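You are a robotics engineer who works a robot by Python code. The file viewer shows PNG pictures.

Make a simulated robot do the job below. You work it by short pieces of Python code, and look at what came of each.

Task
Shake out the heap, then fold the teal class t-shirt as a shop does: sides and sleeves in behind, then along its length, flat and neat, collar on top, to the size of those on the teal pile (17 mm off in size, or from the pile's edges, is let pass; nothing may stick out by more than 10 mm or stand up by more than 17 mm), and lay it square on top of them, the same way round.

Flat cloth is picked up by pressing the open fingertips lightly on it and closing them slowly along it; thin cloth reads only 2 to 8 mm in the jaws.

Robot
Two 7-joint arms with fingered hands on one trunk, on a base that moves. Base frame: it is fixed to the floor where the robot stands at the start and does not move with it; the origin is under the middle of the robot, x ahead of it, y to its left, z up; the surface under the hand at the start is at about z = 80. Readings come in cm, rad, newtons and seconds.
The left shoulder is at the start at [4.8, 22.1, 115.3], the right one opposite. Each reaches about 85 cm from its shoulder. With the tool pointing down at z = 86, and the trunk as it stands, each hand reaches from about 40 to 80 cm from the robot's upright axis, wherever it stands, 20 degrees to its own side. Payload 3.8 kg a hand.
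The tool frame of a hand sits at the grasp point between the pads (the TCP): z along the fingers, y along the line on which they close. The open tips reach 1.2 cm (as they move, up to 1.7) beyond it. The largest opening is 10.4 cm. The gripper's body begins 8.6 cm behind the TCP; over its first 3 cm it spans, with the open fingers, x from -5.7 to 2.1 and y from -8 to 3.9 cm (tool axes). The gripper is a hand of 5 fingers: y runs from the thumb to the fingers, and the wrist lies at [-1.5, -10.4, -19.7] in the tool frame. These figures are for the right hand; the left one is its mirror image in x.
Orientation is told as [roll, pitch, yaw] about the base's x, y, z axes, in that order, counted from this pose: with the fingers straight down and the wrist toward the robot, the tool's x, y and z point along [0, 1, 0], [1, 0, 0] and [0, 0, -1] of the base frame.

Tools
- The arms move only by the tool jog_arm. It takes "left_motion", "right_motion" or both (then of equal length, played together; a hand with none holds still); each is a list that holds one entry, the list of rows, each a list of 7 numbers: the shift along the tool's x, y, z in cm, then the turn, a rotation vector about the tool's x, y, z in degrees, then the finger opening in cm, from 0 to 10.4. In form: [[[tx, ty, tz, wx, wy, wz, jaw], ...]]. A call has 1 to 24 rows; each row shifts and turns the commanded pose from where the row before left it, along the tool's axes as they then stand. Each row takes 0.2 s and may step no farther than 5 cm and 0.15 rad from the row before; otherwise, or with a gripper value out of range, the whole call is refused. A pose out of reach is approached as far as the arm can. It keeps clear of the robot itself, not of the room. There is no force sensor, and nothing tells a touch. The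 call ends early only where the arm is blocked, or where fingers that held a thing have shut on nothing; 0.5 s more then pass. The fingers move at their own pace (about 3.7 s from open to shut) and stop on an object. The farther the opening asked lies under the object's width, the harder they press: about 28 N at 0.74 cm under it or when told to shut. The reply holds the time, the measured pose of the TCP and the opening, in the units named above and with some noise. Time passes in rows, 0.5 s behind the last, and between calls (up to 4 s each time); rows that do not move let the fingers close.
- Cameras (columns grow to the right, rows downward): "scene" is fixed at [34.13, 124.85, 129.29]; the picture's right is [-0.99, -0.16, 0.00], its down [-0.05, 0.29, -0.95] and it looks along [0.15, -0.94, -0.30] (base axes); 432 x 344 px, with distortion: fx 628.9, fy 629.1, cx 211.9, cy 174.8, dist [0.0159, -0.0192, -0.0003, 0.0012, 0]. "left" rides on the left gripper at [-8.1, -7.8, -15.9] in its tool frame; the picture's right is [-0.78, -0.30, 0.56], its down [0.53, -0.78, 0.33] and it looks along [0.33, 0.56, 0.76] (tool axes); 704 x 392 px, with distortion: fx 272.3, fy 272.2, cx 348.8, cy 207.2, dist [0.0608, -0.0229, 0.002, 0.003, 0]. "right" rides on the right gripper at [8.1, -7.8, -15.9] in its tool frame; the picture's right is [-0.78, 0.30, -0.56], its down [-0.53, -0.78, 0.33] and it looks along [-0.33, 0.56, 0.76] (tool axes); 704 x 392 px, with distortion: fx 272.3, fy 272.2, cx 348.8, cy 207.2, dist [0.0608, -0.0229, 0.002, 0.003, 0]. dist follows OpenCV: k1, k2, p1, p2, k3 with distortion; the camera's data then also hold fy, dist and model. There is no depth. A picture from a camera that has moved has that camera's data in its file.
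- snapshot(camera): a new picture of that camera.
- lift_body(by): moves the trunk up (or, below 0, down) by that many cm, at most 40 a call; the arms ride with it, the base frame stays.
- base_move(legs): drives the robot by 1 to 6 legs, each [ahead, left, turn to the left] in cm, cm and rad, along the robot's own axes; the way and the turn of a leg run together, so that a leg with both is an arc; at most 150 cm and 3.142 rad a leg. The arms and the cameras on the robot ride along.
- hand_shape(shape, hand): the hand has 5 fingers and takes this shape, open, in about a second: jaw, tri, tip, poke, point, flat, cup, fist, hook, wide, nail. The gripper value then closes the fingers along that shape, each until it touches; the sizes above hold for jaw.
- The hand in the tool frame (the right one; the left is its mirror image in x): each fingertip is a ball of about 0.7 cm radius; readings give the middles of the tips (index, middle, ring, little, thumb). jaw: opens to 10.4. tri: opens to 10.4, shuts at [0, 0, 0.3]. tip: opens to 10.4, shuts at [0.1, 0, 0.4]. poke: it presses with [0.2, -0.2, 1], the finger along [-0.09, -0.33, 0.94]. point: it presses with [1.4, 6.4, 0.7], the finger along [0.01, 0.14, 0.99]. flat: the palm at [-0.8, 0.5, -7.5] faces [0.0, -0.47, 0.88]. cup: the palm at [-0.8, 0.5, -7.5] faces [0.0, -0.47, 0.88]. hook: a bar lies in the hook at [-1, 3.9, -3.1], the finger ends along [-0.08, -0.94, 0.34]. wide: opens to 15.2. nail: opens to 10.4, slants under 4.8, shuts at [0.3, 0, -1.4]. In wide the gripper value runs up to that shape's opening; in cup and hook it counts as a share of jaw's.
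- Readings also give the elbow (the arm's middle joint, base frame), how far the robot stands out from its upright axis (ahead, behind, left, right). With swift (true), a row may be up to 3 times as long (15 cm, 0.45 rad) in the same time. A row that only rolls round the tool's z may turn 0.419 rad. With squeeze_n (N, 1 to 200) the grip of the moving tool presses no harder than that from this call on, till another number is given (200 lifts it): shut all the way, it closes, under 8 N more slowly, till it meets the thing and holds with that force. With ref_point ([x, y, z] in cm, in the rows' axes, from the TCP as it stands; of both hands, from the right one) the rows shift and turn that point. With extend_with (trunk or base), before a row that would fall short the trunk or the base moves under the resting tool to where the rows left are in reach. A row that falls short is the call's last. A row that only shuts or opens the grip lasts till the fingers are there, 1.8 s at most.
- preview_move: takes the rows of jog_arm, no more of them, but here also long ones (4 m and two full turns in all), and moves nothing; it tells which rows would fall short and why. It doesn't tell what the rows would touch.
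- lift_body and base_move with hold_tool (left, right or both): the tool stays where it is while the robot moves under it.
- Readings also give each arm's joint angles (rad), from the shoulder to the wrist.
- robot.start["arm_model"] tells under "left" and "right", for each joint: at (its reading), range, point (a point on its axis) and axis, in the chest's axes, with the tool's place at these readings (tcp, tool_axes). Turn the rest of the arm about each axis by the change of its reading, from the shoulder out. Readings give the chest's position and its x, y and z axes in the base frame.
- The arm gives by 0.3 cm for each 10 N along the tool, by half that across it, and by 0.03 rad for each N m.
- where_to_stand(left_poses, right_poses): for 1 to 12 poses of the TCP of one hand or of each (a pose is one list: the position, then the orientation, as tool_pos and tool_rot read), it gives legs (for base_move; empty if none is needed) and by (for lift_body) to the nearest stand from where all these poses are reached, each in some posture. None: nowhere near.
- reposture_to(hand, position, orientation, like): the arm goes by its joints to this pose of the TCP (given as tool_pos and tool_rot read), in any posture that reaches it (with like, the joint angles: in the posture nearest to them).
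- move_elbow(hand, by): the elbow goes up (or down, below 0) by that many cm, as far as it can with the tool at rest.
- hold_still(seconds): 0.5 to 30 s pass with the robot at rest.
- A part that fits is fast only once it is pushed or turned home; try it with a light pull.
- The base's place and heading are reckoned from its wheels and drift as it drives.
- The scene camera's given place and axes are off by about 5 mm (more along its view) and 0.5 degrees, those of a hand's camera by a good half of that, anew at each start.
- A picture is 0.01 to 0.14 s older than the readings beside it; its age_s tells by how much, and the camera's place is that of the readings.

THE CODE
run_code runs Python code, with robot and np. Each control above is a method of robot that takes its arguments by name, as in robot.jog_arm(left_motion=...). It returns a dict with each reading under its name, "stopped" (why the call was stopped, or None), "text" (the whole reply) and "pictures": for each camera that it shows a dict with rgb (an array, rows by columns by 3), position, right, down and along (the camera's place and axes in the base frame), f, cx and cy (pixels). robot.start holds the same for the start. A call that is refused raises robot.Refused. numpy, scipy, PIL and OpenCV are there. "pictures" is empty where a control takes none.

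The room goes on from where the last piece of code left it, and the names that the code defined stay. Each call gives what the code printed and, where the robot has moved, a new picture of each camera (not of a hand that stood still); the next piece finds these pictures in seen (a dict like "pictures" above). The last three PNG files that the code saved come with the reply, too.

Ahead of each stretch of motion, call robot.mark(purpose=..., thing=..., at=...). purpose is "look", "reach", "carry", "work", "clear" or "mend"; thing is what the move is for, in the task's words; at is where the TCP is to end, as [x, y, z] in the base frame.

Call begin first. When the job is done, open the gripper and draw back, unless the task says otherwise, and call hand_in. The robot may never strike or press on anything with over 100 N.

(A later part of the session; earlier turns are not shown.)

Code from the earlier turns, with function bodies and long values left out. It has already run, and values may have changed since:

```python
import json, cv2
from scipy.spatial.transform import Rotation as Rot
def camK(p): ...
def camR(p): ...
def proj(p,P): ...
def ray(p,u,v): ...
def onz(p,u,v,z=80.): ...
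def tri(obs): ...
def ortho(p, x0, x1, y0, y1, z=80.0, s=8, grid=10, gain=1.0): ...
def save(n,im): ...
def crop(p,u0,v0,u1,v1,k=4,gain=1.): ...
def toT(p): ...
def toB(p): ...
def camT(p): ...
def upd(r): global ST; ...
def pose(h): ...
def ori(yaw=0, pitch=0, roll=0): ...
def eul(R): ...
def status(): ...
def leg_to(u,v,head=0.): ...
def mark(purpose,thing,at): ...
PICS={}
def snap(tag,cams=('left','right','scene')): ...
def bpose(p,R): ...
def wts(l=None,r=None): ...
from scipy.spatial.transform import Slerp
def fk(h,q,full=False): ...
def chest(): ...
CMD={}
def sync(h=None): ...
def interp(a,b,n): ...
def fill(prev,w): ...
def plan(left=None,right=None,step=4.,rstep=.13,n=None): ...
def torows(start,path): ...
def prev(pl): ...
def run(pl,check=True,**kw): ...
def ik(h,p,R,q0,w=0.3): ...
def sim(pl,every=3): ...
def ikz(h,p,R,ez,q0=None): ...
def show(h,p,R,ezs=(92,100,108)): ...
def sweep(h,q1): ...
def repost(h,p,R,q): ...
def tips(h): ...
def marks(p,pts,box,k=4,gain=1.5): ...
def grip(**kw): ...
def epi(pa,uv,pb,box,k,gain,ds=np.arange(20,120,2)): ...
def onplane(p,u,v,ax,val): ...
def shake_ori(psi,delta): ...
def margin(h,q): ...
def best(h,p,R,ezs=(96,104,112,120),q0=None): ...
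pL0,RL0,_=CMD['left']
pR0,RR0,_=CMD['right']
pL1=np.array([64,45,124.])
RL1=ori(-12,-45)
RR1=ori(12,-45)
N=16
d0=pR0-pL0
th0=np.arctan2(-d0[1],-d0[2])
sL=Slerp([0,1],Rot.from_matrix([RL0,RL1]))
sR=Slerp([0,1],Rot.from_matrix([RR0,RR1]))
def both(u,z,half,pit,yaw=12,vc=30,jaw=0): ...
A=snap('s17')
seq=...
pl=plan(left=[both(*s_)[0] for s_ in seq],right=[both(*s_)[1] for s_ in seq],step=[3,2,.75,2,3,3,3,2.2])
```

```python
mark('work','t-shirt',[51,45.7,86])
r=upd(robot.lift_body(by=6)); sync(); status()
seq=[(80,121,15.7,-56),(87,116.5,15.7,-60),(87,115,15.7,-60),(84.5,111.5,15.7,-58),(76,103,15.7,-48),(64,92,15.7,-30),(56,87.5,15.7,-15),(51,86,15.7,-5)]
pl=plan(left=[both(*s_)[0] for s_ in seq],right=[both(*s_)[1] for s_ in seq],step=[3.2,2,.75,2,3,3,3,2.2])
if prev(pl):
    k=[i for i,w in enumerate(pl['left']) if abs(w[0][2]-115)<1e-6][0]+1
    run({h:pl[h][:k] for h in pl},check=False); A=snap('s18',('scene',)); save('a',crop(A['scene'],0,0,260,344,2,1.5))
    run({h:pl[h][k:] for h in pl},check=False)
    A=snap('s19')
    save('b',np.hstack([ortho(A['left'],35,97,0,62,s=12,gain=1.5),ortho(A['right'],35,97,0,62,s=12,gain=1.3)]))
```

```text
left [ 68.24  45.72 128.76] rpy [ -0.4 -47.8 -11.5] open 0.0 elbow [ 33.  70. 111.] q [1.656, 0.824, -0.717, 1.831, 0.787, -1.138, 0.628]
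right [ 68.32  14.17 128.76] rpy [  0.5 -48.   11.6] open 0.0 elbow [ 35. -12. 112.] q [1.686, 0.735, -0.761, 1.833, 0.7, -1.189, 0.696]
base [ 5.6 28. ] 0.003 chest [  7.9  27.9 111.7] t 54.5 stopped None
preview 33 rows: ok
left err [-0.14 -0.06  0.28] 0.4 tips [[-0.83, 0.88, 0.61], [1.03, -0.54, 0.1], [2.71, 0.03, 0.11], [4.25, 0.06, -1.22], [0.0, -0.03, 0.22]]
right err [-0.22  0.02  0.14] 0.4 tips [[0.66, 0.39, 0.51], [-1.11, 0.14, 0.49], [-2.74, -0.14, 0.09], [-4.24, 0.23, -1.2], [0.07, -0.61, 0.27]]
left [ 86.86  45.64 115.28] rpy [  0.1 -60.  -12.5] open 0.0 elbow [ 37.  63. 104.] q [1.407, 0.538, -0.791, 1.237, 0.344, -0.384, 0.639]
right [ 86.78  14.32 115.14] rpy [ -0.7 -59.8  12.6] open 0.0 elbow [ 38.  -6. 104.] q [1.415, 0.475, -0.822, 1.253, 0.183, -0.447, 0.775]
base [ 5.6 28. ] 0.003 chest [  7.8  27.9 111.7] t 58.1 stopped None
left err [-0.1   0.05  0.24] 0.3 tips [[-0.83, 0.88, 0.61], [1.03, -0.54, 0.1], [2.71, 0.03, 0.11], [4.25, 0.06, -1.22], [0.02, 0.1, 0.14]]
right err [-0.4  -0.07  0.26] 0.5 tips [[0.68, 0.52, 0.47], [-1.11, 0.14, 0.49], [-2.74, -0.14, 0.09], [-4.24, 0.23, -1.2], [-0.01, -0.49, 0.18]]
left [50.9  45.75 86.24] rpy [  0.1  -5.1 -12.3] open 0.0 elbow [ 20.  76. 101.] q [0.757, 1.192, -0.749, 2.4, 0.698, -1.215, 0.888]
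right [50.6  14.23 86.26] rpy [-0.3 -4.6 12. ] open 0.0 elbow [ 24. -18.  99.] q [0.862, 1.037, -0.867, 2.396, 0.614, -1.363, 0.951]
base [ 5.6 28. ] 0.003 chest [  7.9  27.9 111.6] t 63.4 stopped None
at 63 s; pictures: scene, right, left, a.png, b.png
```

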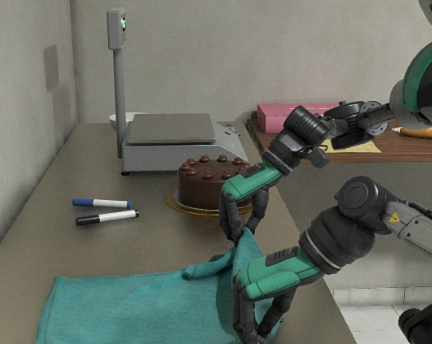

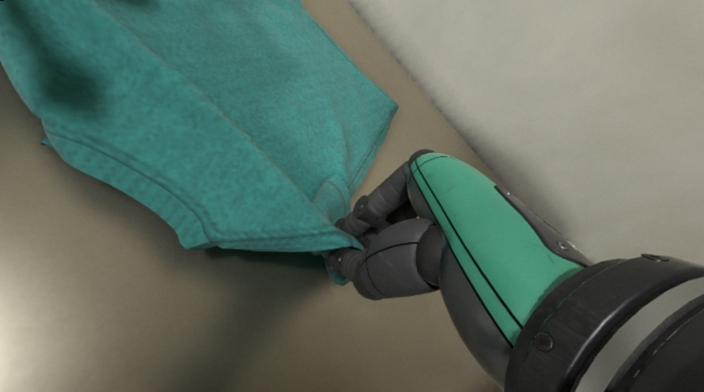

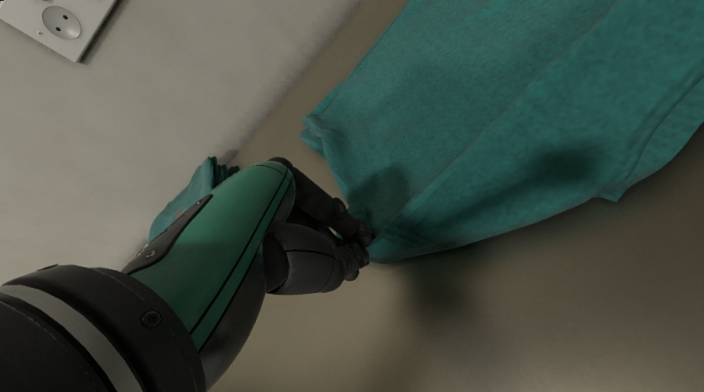

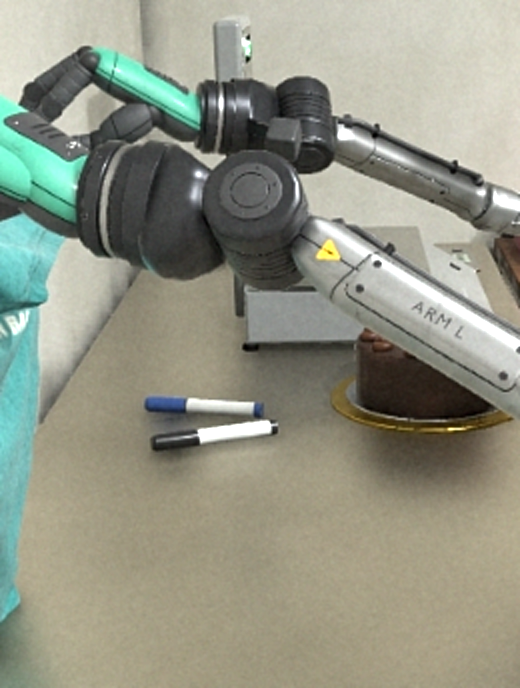

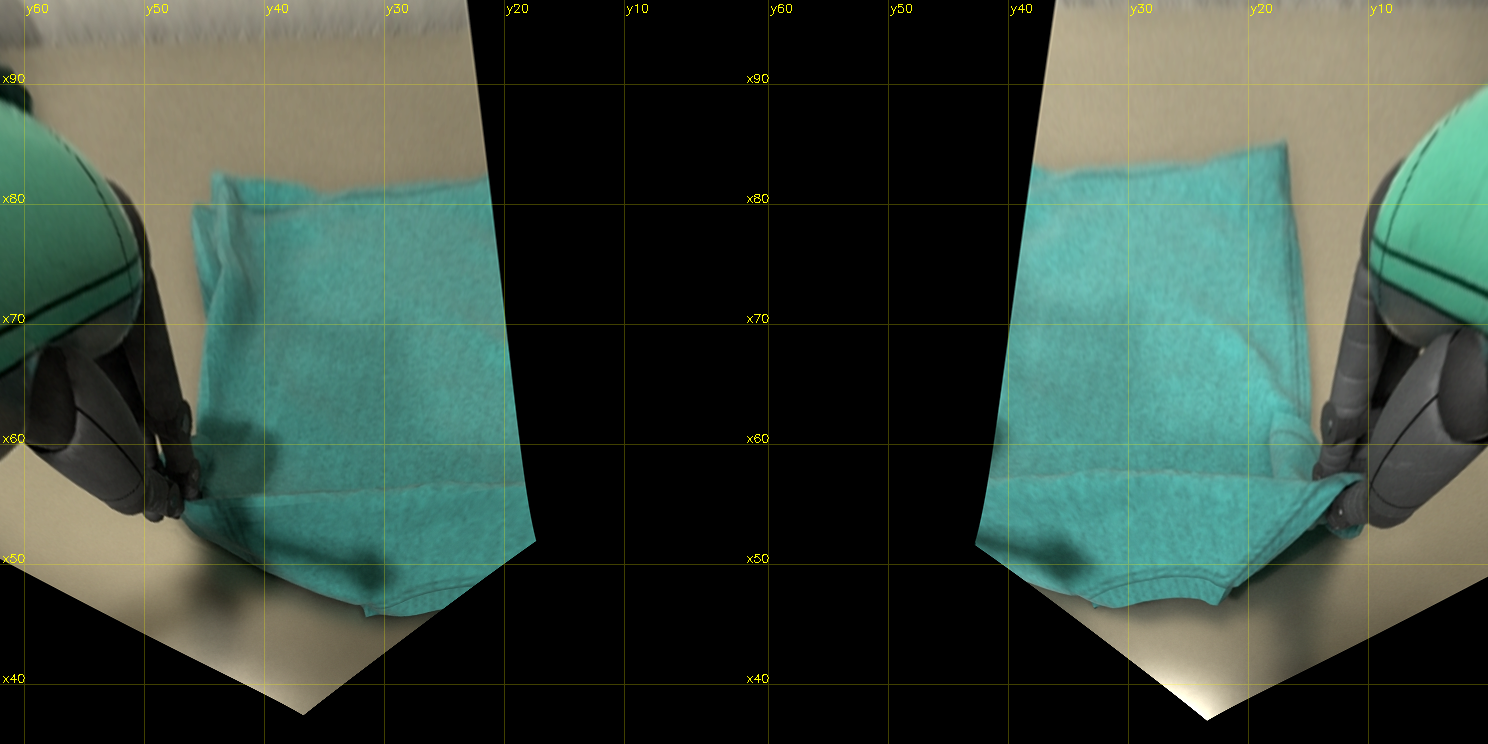

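```python
status()
A=snap('s20')
save('a',crop(A['scene'],20,200,330,344,5,1.5))
save('b',crop(A['right'],0,0,460,330,3,1.5))
save('c',crop(A['left'],260,0,704,330,3,1.8))
```

```text
left [50.9  45.75 86.24] rpy [  0.1  -5.1 -12.3] open 0.0 elbow [ 20.  76. 101.] q [0.757, 1.192, -0.749, 2.4, 0.698, -1.215, 0.888]
right [50.6  14.23 86.26] rpy [-0.3 -4.6 12. ] open 0.0 elbow [ 24. -18.  99.] q [0.862, 1.037, -0.867, 2.396, 0.614, -1.363, 0.951]
base [ 5.6 28. ] 0.003 chest [  7.9  27.9 111.6] t 63.4 stopped None
at 64 s; pictures: a.png, b.png, c.png
```

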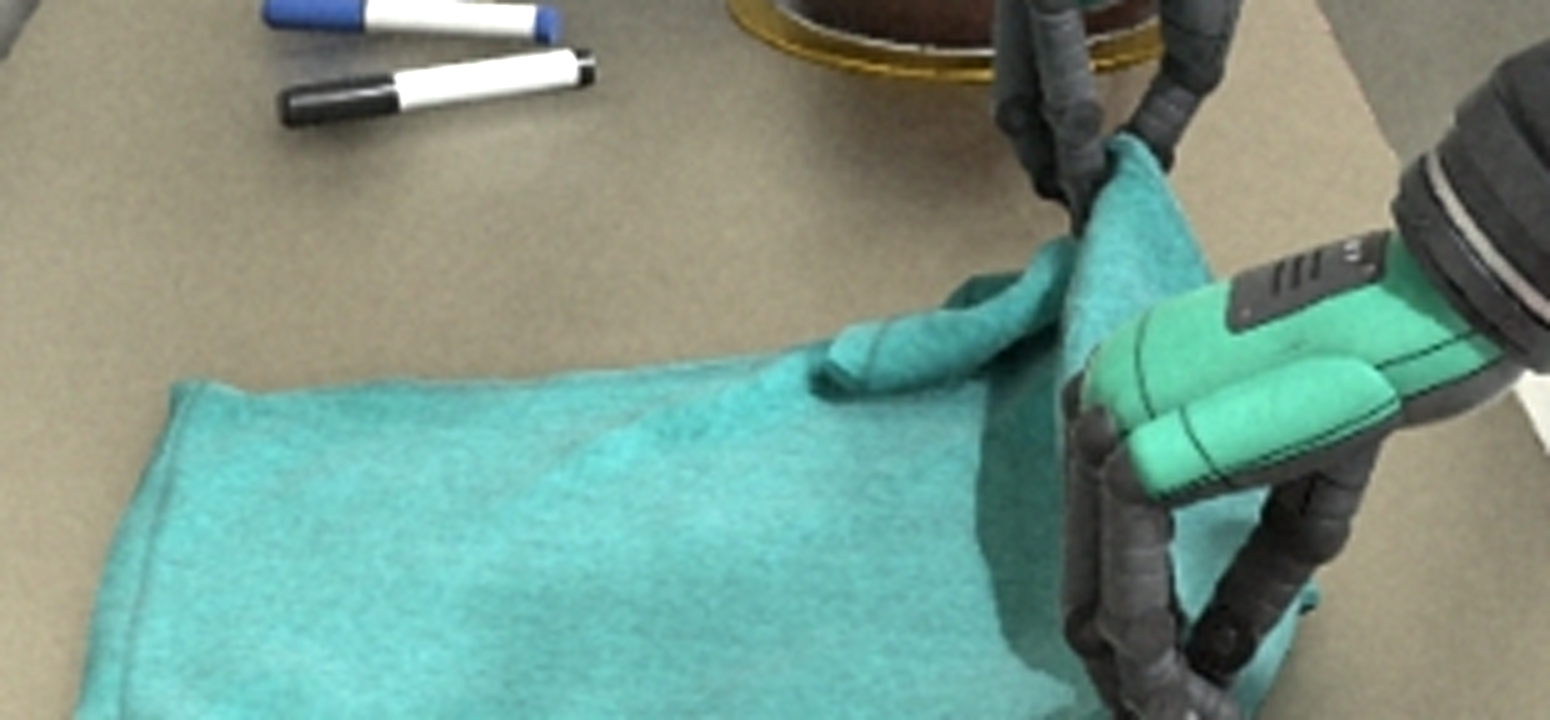

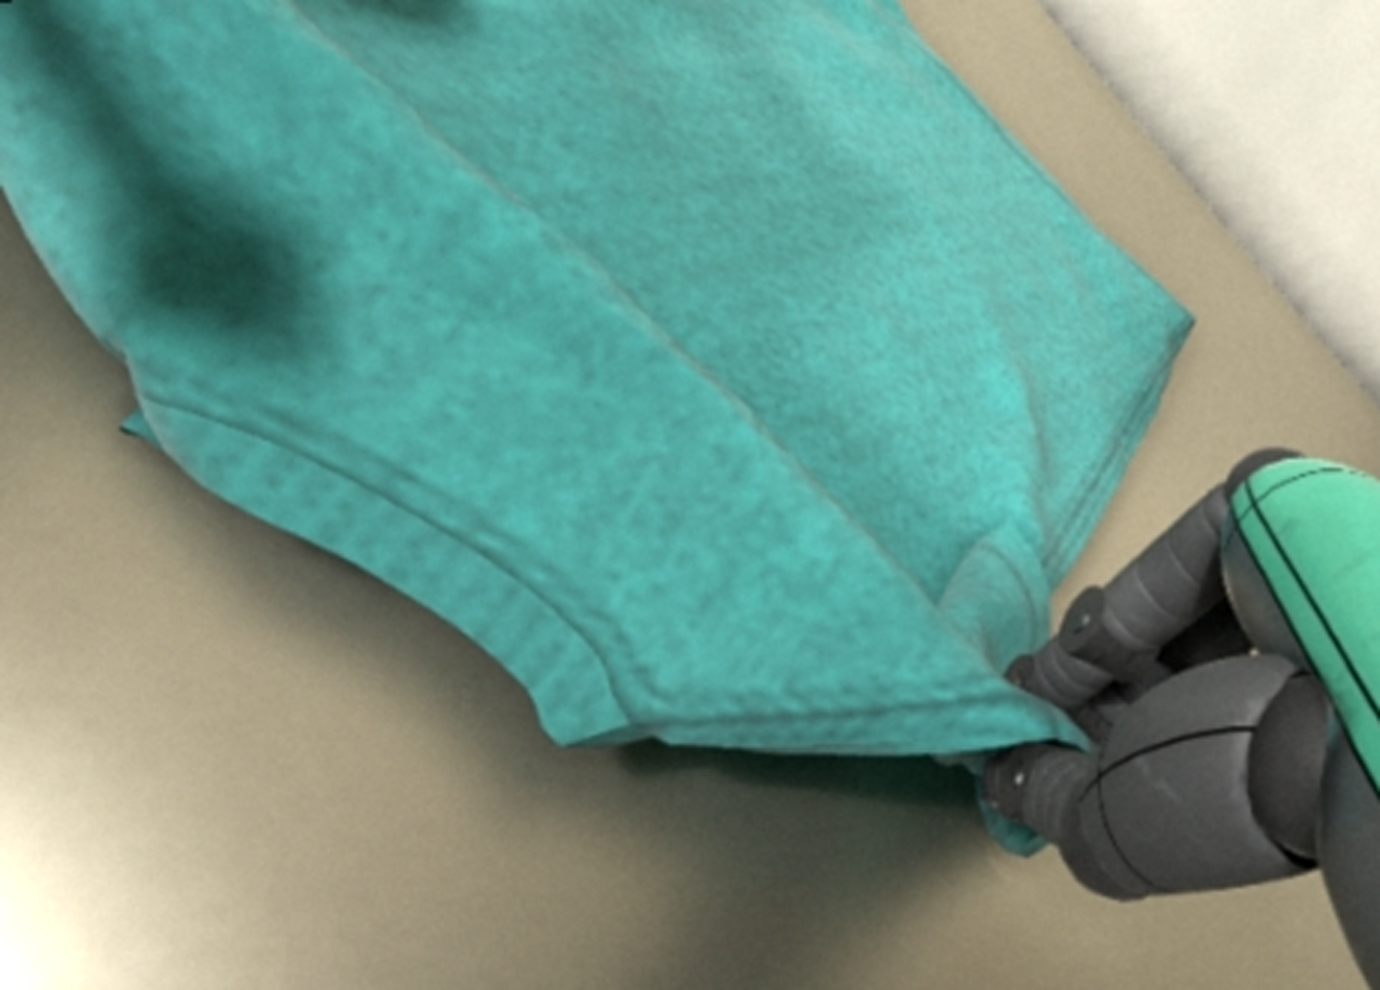

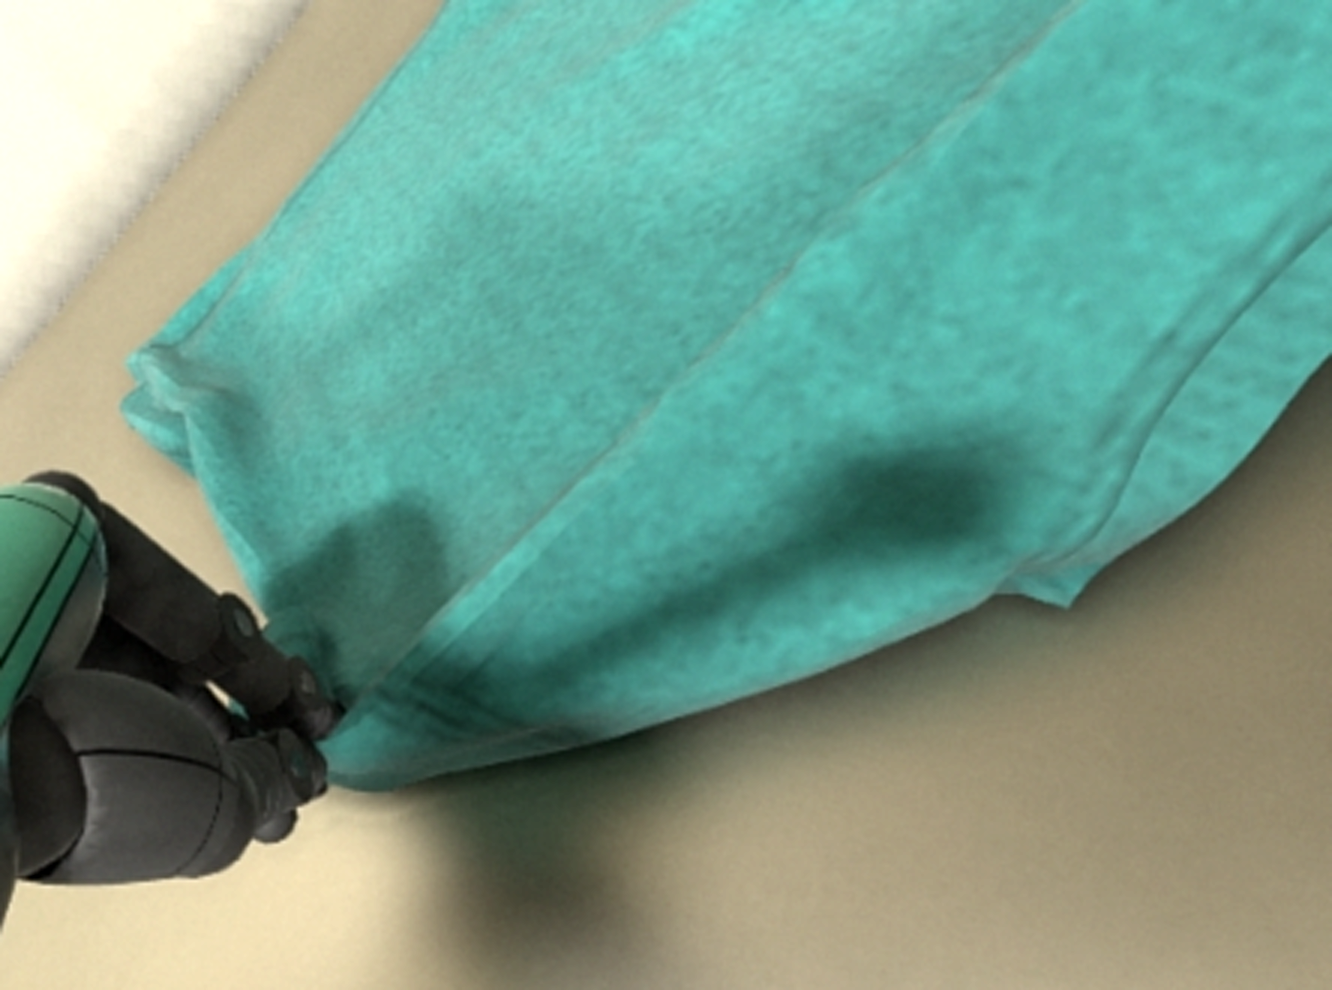

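```python
mark('work','t-shirt',[47.5,45.7,82.2])
seq=[(52,83.8,15.8,-3),(52,82.2,15.9,0),(47.3,82.0,16,3)]
pl=plan(left=[both(*s_)[0] for s_ in seq],right=[both(*s_)[1] for s_ in seq],step=[1.2,1,1.3])
if prev(pl):
    run(pl,check=False)
    A=snap('s21')
    save('a',crop(A['scene'],20,200,330,344,5,1.5))
    save('b',np.hstack([ortho(A['left'],35,97,0,62,s=12,gain=1.5),ortho(A['right'],35,97,0,62,s=12,gain=1.3)]))
```

```text
preview 9 rows: ok
left err [-0.08  0.05  0.26] 0.3 tips [[-0.83, 0.88, 0.61], [1.03, -0.54, 0.1], [2.71, 0.03, 0.11], [4.25, 0.06, -1.22], [0.02, 0.1, 0.14]]
right err [-0.35 -0.08  0.28] 0.2 tips [[0.68, 0.52, 0.47], [-1.11, 0.14, 0.49], [-2.74, -0.14, 0.09], [-4.24, 0.23, -1.2], [-0.01, -0.49, 0.18]]
left [47.22 46.05 82.26] rpy [ -0.    2.9 -12.3] open 0.0 elbow [ 20.  77. 102.] q [0.721, 1.213, -0.817, 2.41, 0.728, -1.244, 0.899]
right [46.95 13.92 82.28] rpy [-0.1  3.  11.8] open 0.0 elbow [ 23. -18.  98.] q [0.791, 1.051, -0.904, 2.409, 0.635, -1.393, 0.963]
base [ 5.6 28. ] 0.003 chest [  7.8  27.9 111.7] t 66.6 stopped None
at 67 s; pictures: scene, right, left, a.png, b.png
```

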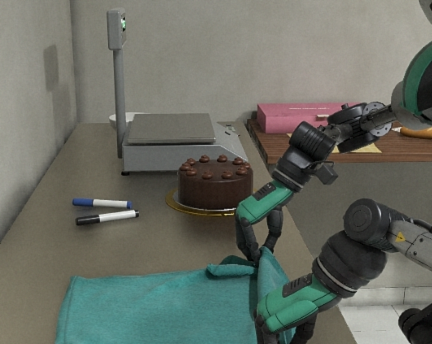

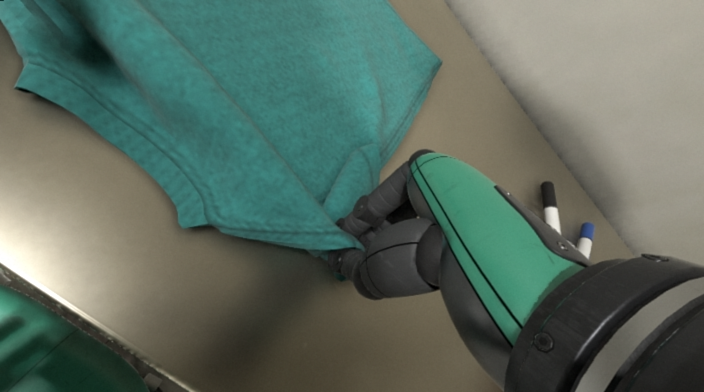

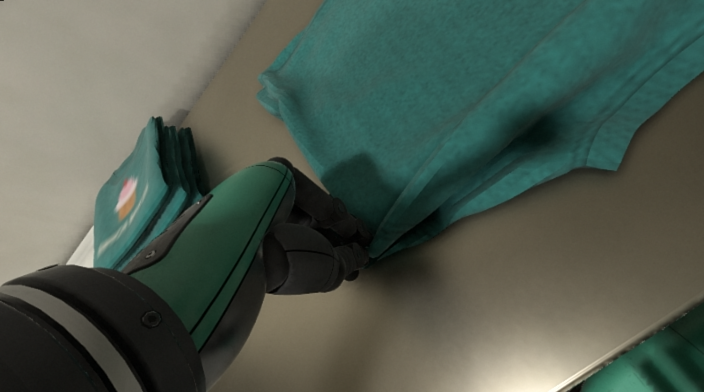

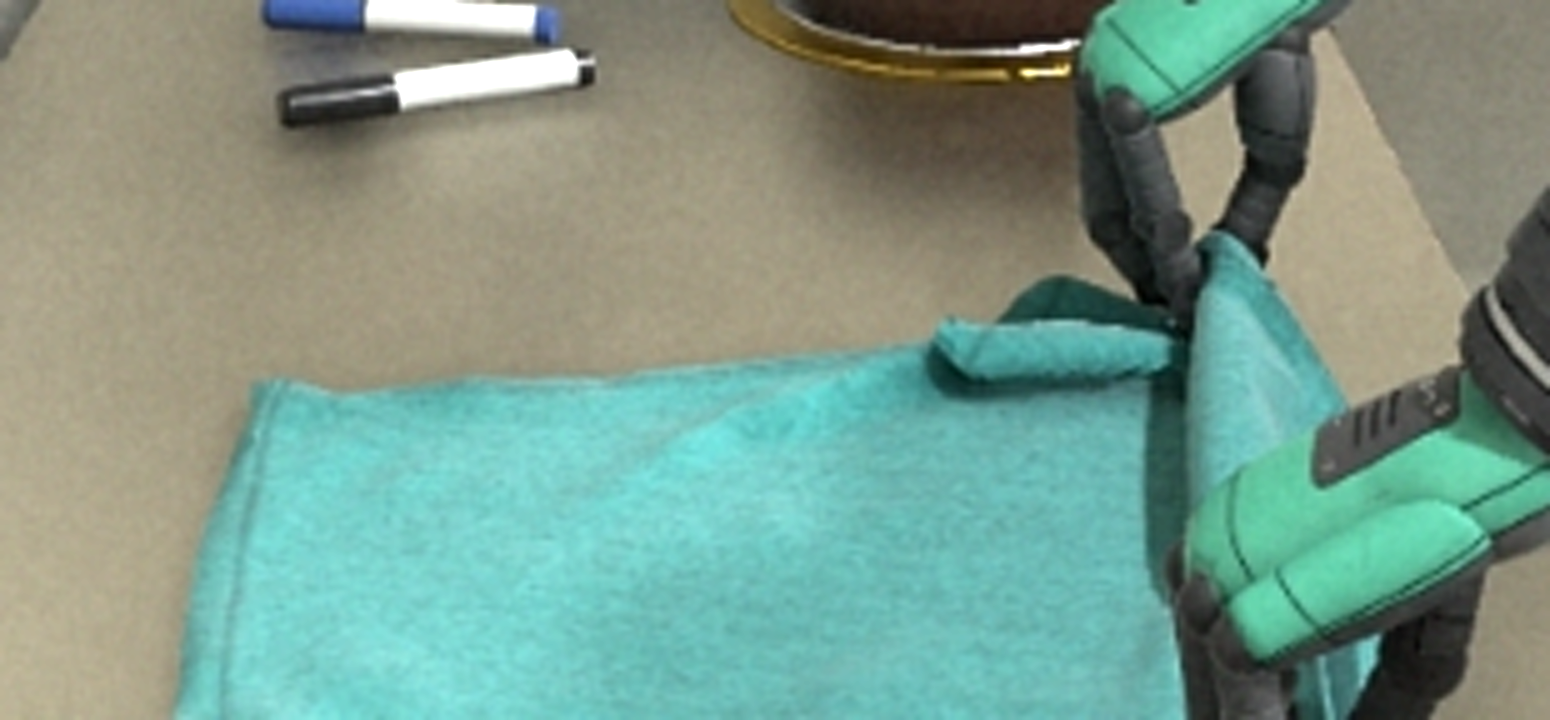

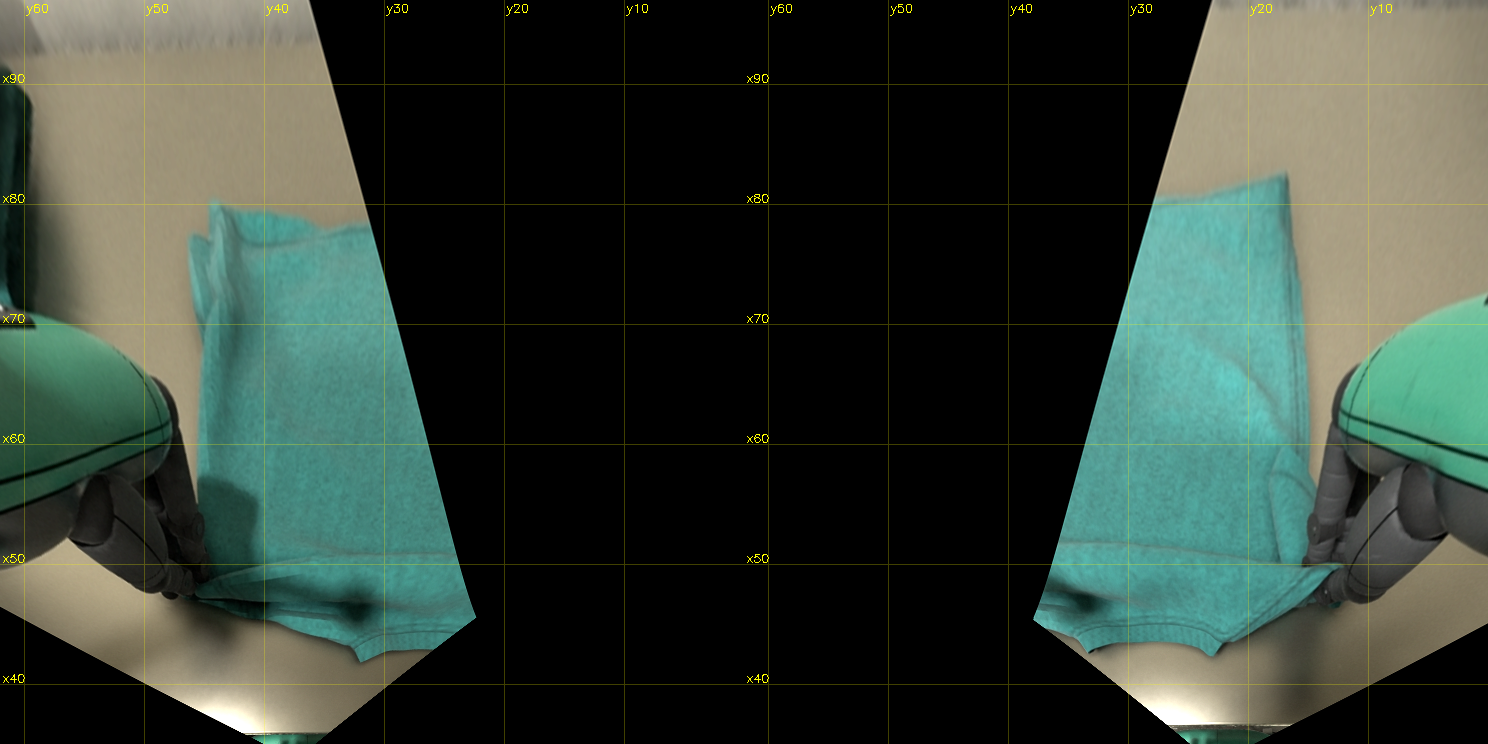

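```python
mark('clear','t-shirt',[53,50,106])
grip(left=4,right=4)
pl=plan(left=[([47.5,47,88],ori(-12,0),5),([53,51,106],ori(-15,5),6)],right=[([47.5,13,88],ori(12,0),5),([53,9,106],ori(15,5),6)],step=[3,4.5])
run(pl)
A=snap('s22')
save('a',crop(A['scene'],20,200,330,344,5,1.5))
save('b',np.hstack([ortho(A['left'],35,97,0,62,z=80.3,s=12,gain=1.5),ortho(A['right'],35,97,0,62,z=80.3,s=12,gain=1.3)]))
```

```text
left err [-0.05  0.08  0.16] 0.3 tips [[-0.62, 2.71, 0.46], [1.08, 2.78, 0.25], [2.75, 2.74, 0.02], [4.2, 2.91, -1.24], [-0.05, -2.79, 0.26]]
right err [-0.36 -0.07  0.3 ] 0.2 tips [[0.51, 2.73, 0.39], [-1.1, 2.7, 0.43], [-2.76, 2.68, -0.01], [-4.43, 2.88, -1.19], [0.01, -2.82, 0.31]]
left [47.25 46.08 82.16] rpy [ -0.    2.9 -12.3] open 4.1 elbow [ 20.  77. 102.] q [0.721, 1.213, -0.819, 2.405, 0.728, -1.241, 0.897]
right [46.94 13.93 82.3 ] rpy [-0.1  3.  11.9] open 4.03 elbow [ 23. -18.  98.] q [0.791, 1.049, -0.904, 2.409, 0.637, -1.393, 0.963]
base [ 5.6 28. ] 0.003 chest [  7.8  27.9 111.7] t 68.7 stopped None
preview 8 rows: ok
left err [-0.11  0.04  0.22] 0.5 tips [[-0.6, 3.7, 0.36], [1.11, 3.55, 0.36], [2.68, 3.76, -0.07], [4.21, 4.03, -1.2], [0.07, -3.67, 0.33]]
right err [-0.31  0.03  0.31] 0.4 tips [[0.59, 3.66, 0.34], [-1.13, 3.7, 0.44], [-2.66, 3.68, 0.02], [-4.22, 4.04, -1.23], [-0.01, -3.67, 0.27]]
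left [ 52.89  51.04 106.22] rpy [  0.1   5.3 -15.4] open 5.83 elbow [ 28.  74. 106.] q [1.328, 1.012, -0.562, 2.056, 1.319, -1.782, 0.536]
right [ 52.69   9.03 106.31] rpy [-0.1  5.3 15.1] open 5.88 elbow [ 31. -16. 107.] q [1.414, 0.929, -0.661, 2.079, 1.29, -1.806, 0.654]
base [ 5.6 28. ] 0.004 chest [  7.8  27.9 111.7] t 70.8 stopped None
at 71 s; pictures: scene, right, left, a.png, b.png
```

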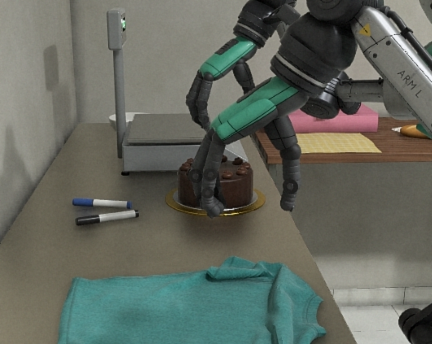

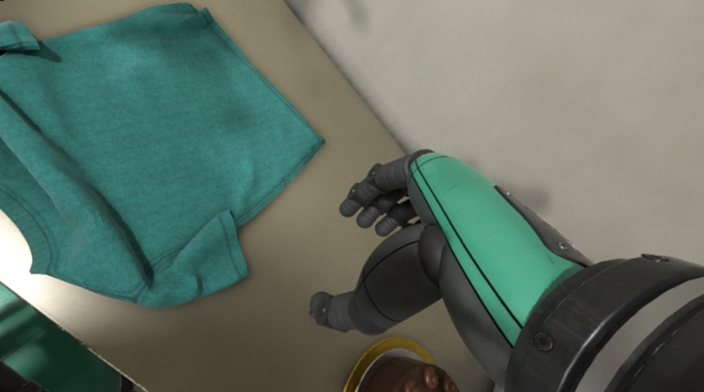

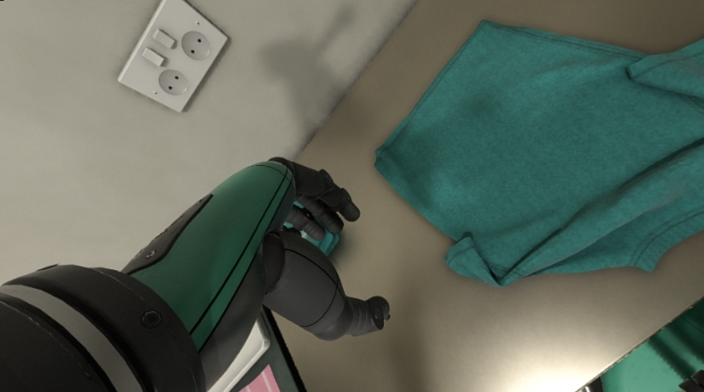

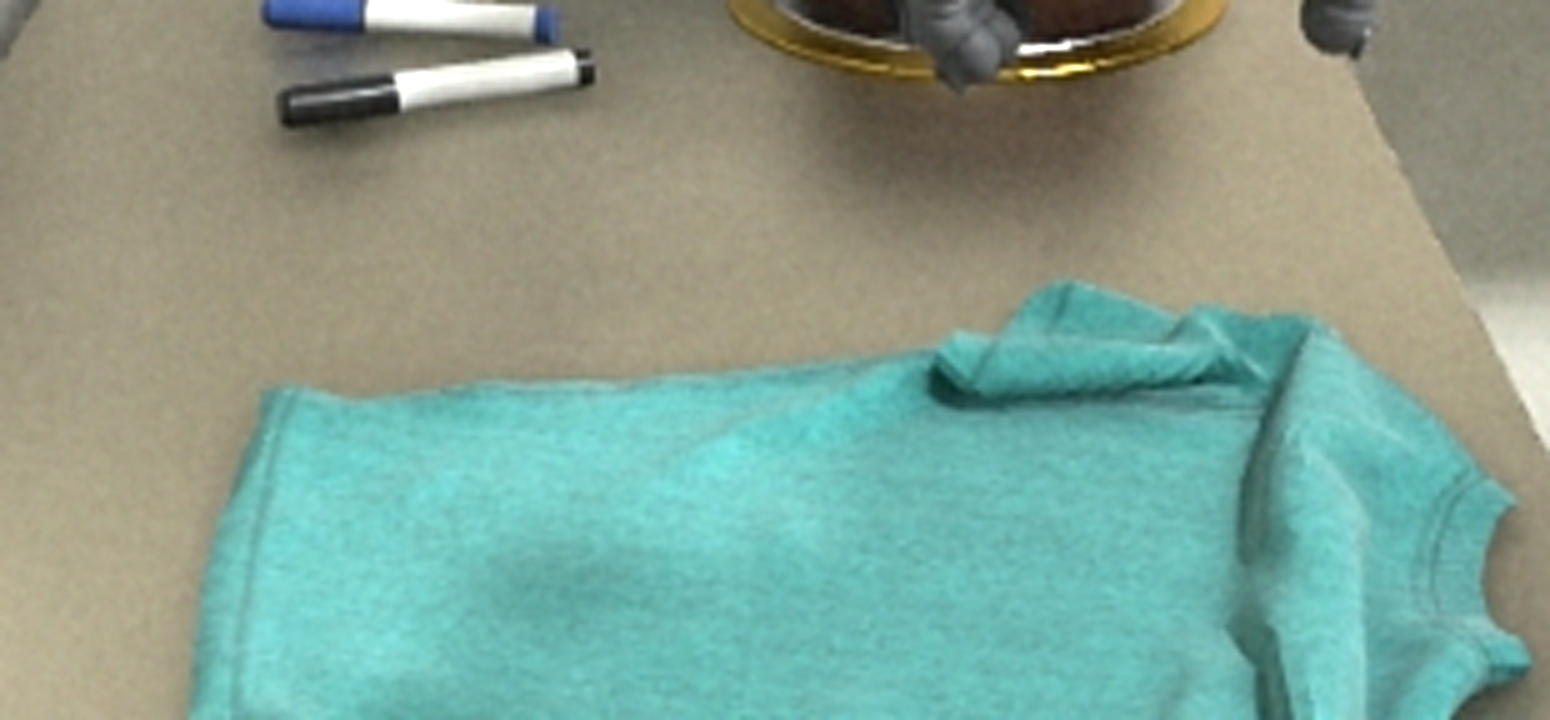

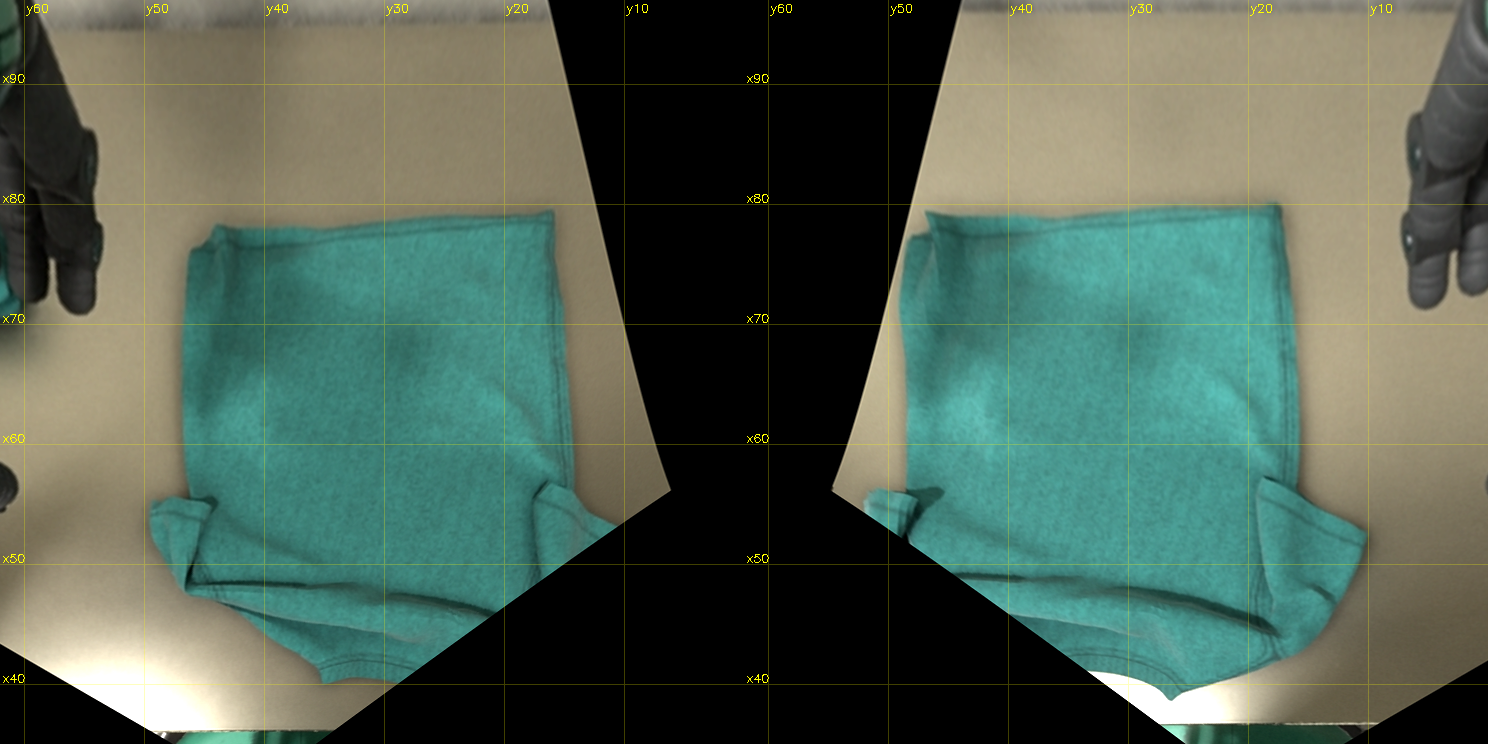

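```python
views=[(t,c) for t in PICS if t not in('start','s1') for c in PICS[t] if c!='scene']
seenp=[];V=[]
for t,c in views:
    p=PICS[t][c]
    if any(c==c2 and np.linalg.norm(p['position']-q)<1 for c2,q in seenp): continue
    seenp.append((c,p['position']));V.append((t,c))
def blob(p,X,kind,rad=22):
    uv=proj(p,[X])[0]
    if not(8<uv[0]<696 and 8<uv[1]<384): return None
    im=p['rgb'].astype(float);yy,xx=np.mgrid[:392,:704]
    rr=max(rad,272*4/np.linalg.norm(X-p['position']))
    near=(xx-uv[0])**2+(yy-uv[1])**2<rr**2
    med=np.median(im[near].mean(1))
    m=near&((im[...,2]>im[...,0]*1.3+5)&(im[...,2]>im[...,1]*1.12) if kind=='blue' else (im.mean(2)<med*.55)&(im[...,2]<im[...,0]*1.25+4))
    n,lab,st,ce=cv2.connectedComponentsWithStats(m.astype(np.uint8))
    if n<2: return None
    i=1+np.argmax(st[1:,4]); d=np.linalg.norm(X-p['position']); ar=st[i,4]*(d/272)**2
    return (ce[i],ar)
Xb=toT([86.2,-3.8,80.9]);Xk=toT([81.3,6.9,80.9]);Xb[1]+=1.5;Xk[1]+=1.5
for t,c in V:
    p=PICS[t][c]; print(t,c,p['position'].round(0),[None if b is None else (b[0].round(1).tolist(),round(b[1],1)) for b in (blob(p,Xb,'blue'),blob(p,Xk,'black'))])
A=PICS['s22']
save('a',crop(A['left'],360,0,704,310,4,1.7)); save('b',crop(A['right'],0,0,344,320,4,1.5))
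```

```text
s2 left [ 35.  65. 110.] [None, None]
s2 right [ 55.  37. 117.] [None, ([477.0, 295.5], np.float64(0.9))]
s3 right [ 40.   4. 119.] [([427.7, 365.5], np.float64(8.7)), ([381.0, 311.2], np.float64(0.6))]
s4 left [ 53.  47. 103.] [([419.4, 74.8], np.float64(8.7)), ([419.6, 95.8], np.float64(11.9))]
s5 left [59. 43. 96.] [([391.8, 88.7], np.float64(7.9)), ([393.7, 105.6], np.float64(10.0))]
s6 left [59. 41. 93.] [([385.0, 80.8], np.float64(7.6)), ([385.8, 97.6], np.float64(10.1))]
s8 left [ 49.  39. 114.] [([493.7, 86.7], np.float64(10.5)), ([488.3, 118.7], np.float64(16.2))]
s9 left [ 43.  37. 140.] [([638.7, 190.8], np.float64(20.3)), ([624.2, 229.3], np.float64(27.9))]
s11 right [ 50.  22. 120.] [([516.0, 122.5], np.float64(11.2)), ([474.2, 156.3], np.float64(15.9))]
s13 right [ 47.  36. 114.] [([482.3, 59.8], np.float64(10.5)), ([463.3, 93.1], np.float64(14.9))]
s14 right [ 55.  38. 111.] [([524.1, 38.0], np.float64(15.1)), ([504.9, 74.7], np.float64(18.6))]
s16 left [ 46.  41. 130.] [None, None]
s16 right [ 46.  19. 130.] [None, None]
s17 left [ 50.  41. 128.] [None, None]
s17 right [ 50.  19. 128.] [None, None]
s19 left [ 40.  40. 101.] [None, None]
s19 right [ 40.  20. 101.] [None, None]
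s21 left [39. 40. 99.] [None, None]
s21 right [38. 21. 99.] [([587.2, 230.2], np.float64(9.3)), ([546.5, 194.3], np.float64(12.8))]
s22 left [ 45.  45. 123.] [None, None]
s22 right [ 44.  15. 123.] [None, ([406.7, 219.8], np.float64(4.9))]
at 71 s; pictures: a.png, b.png
```

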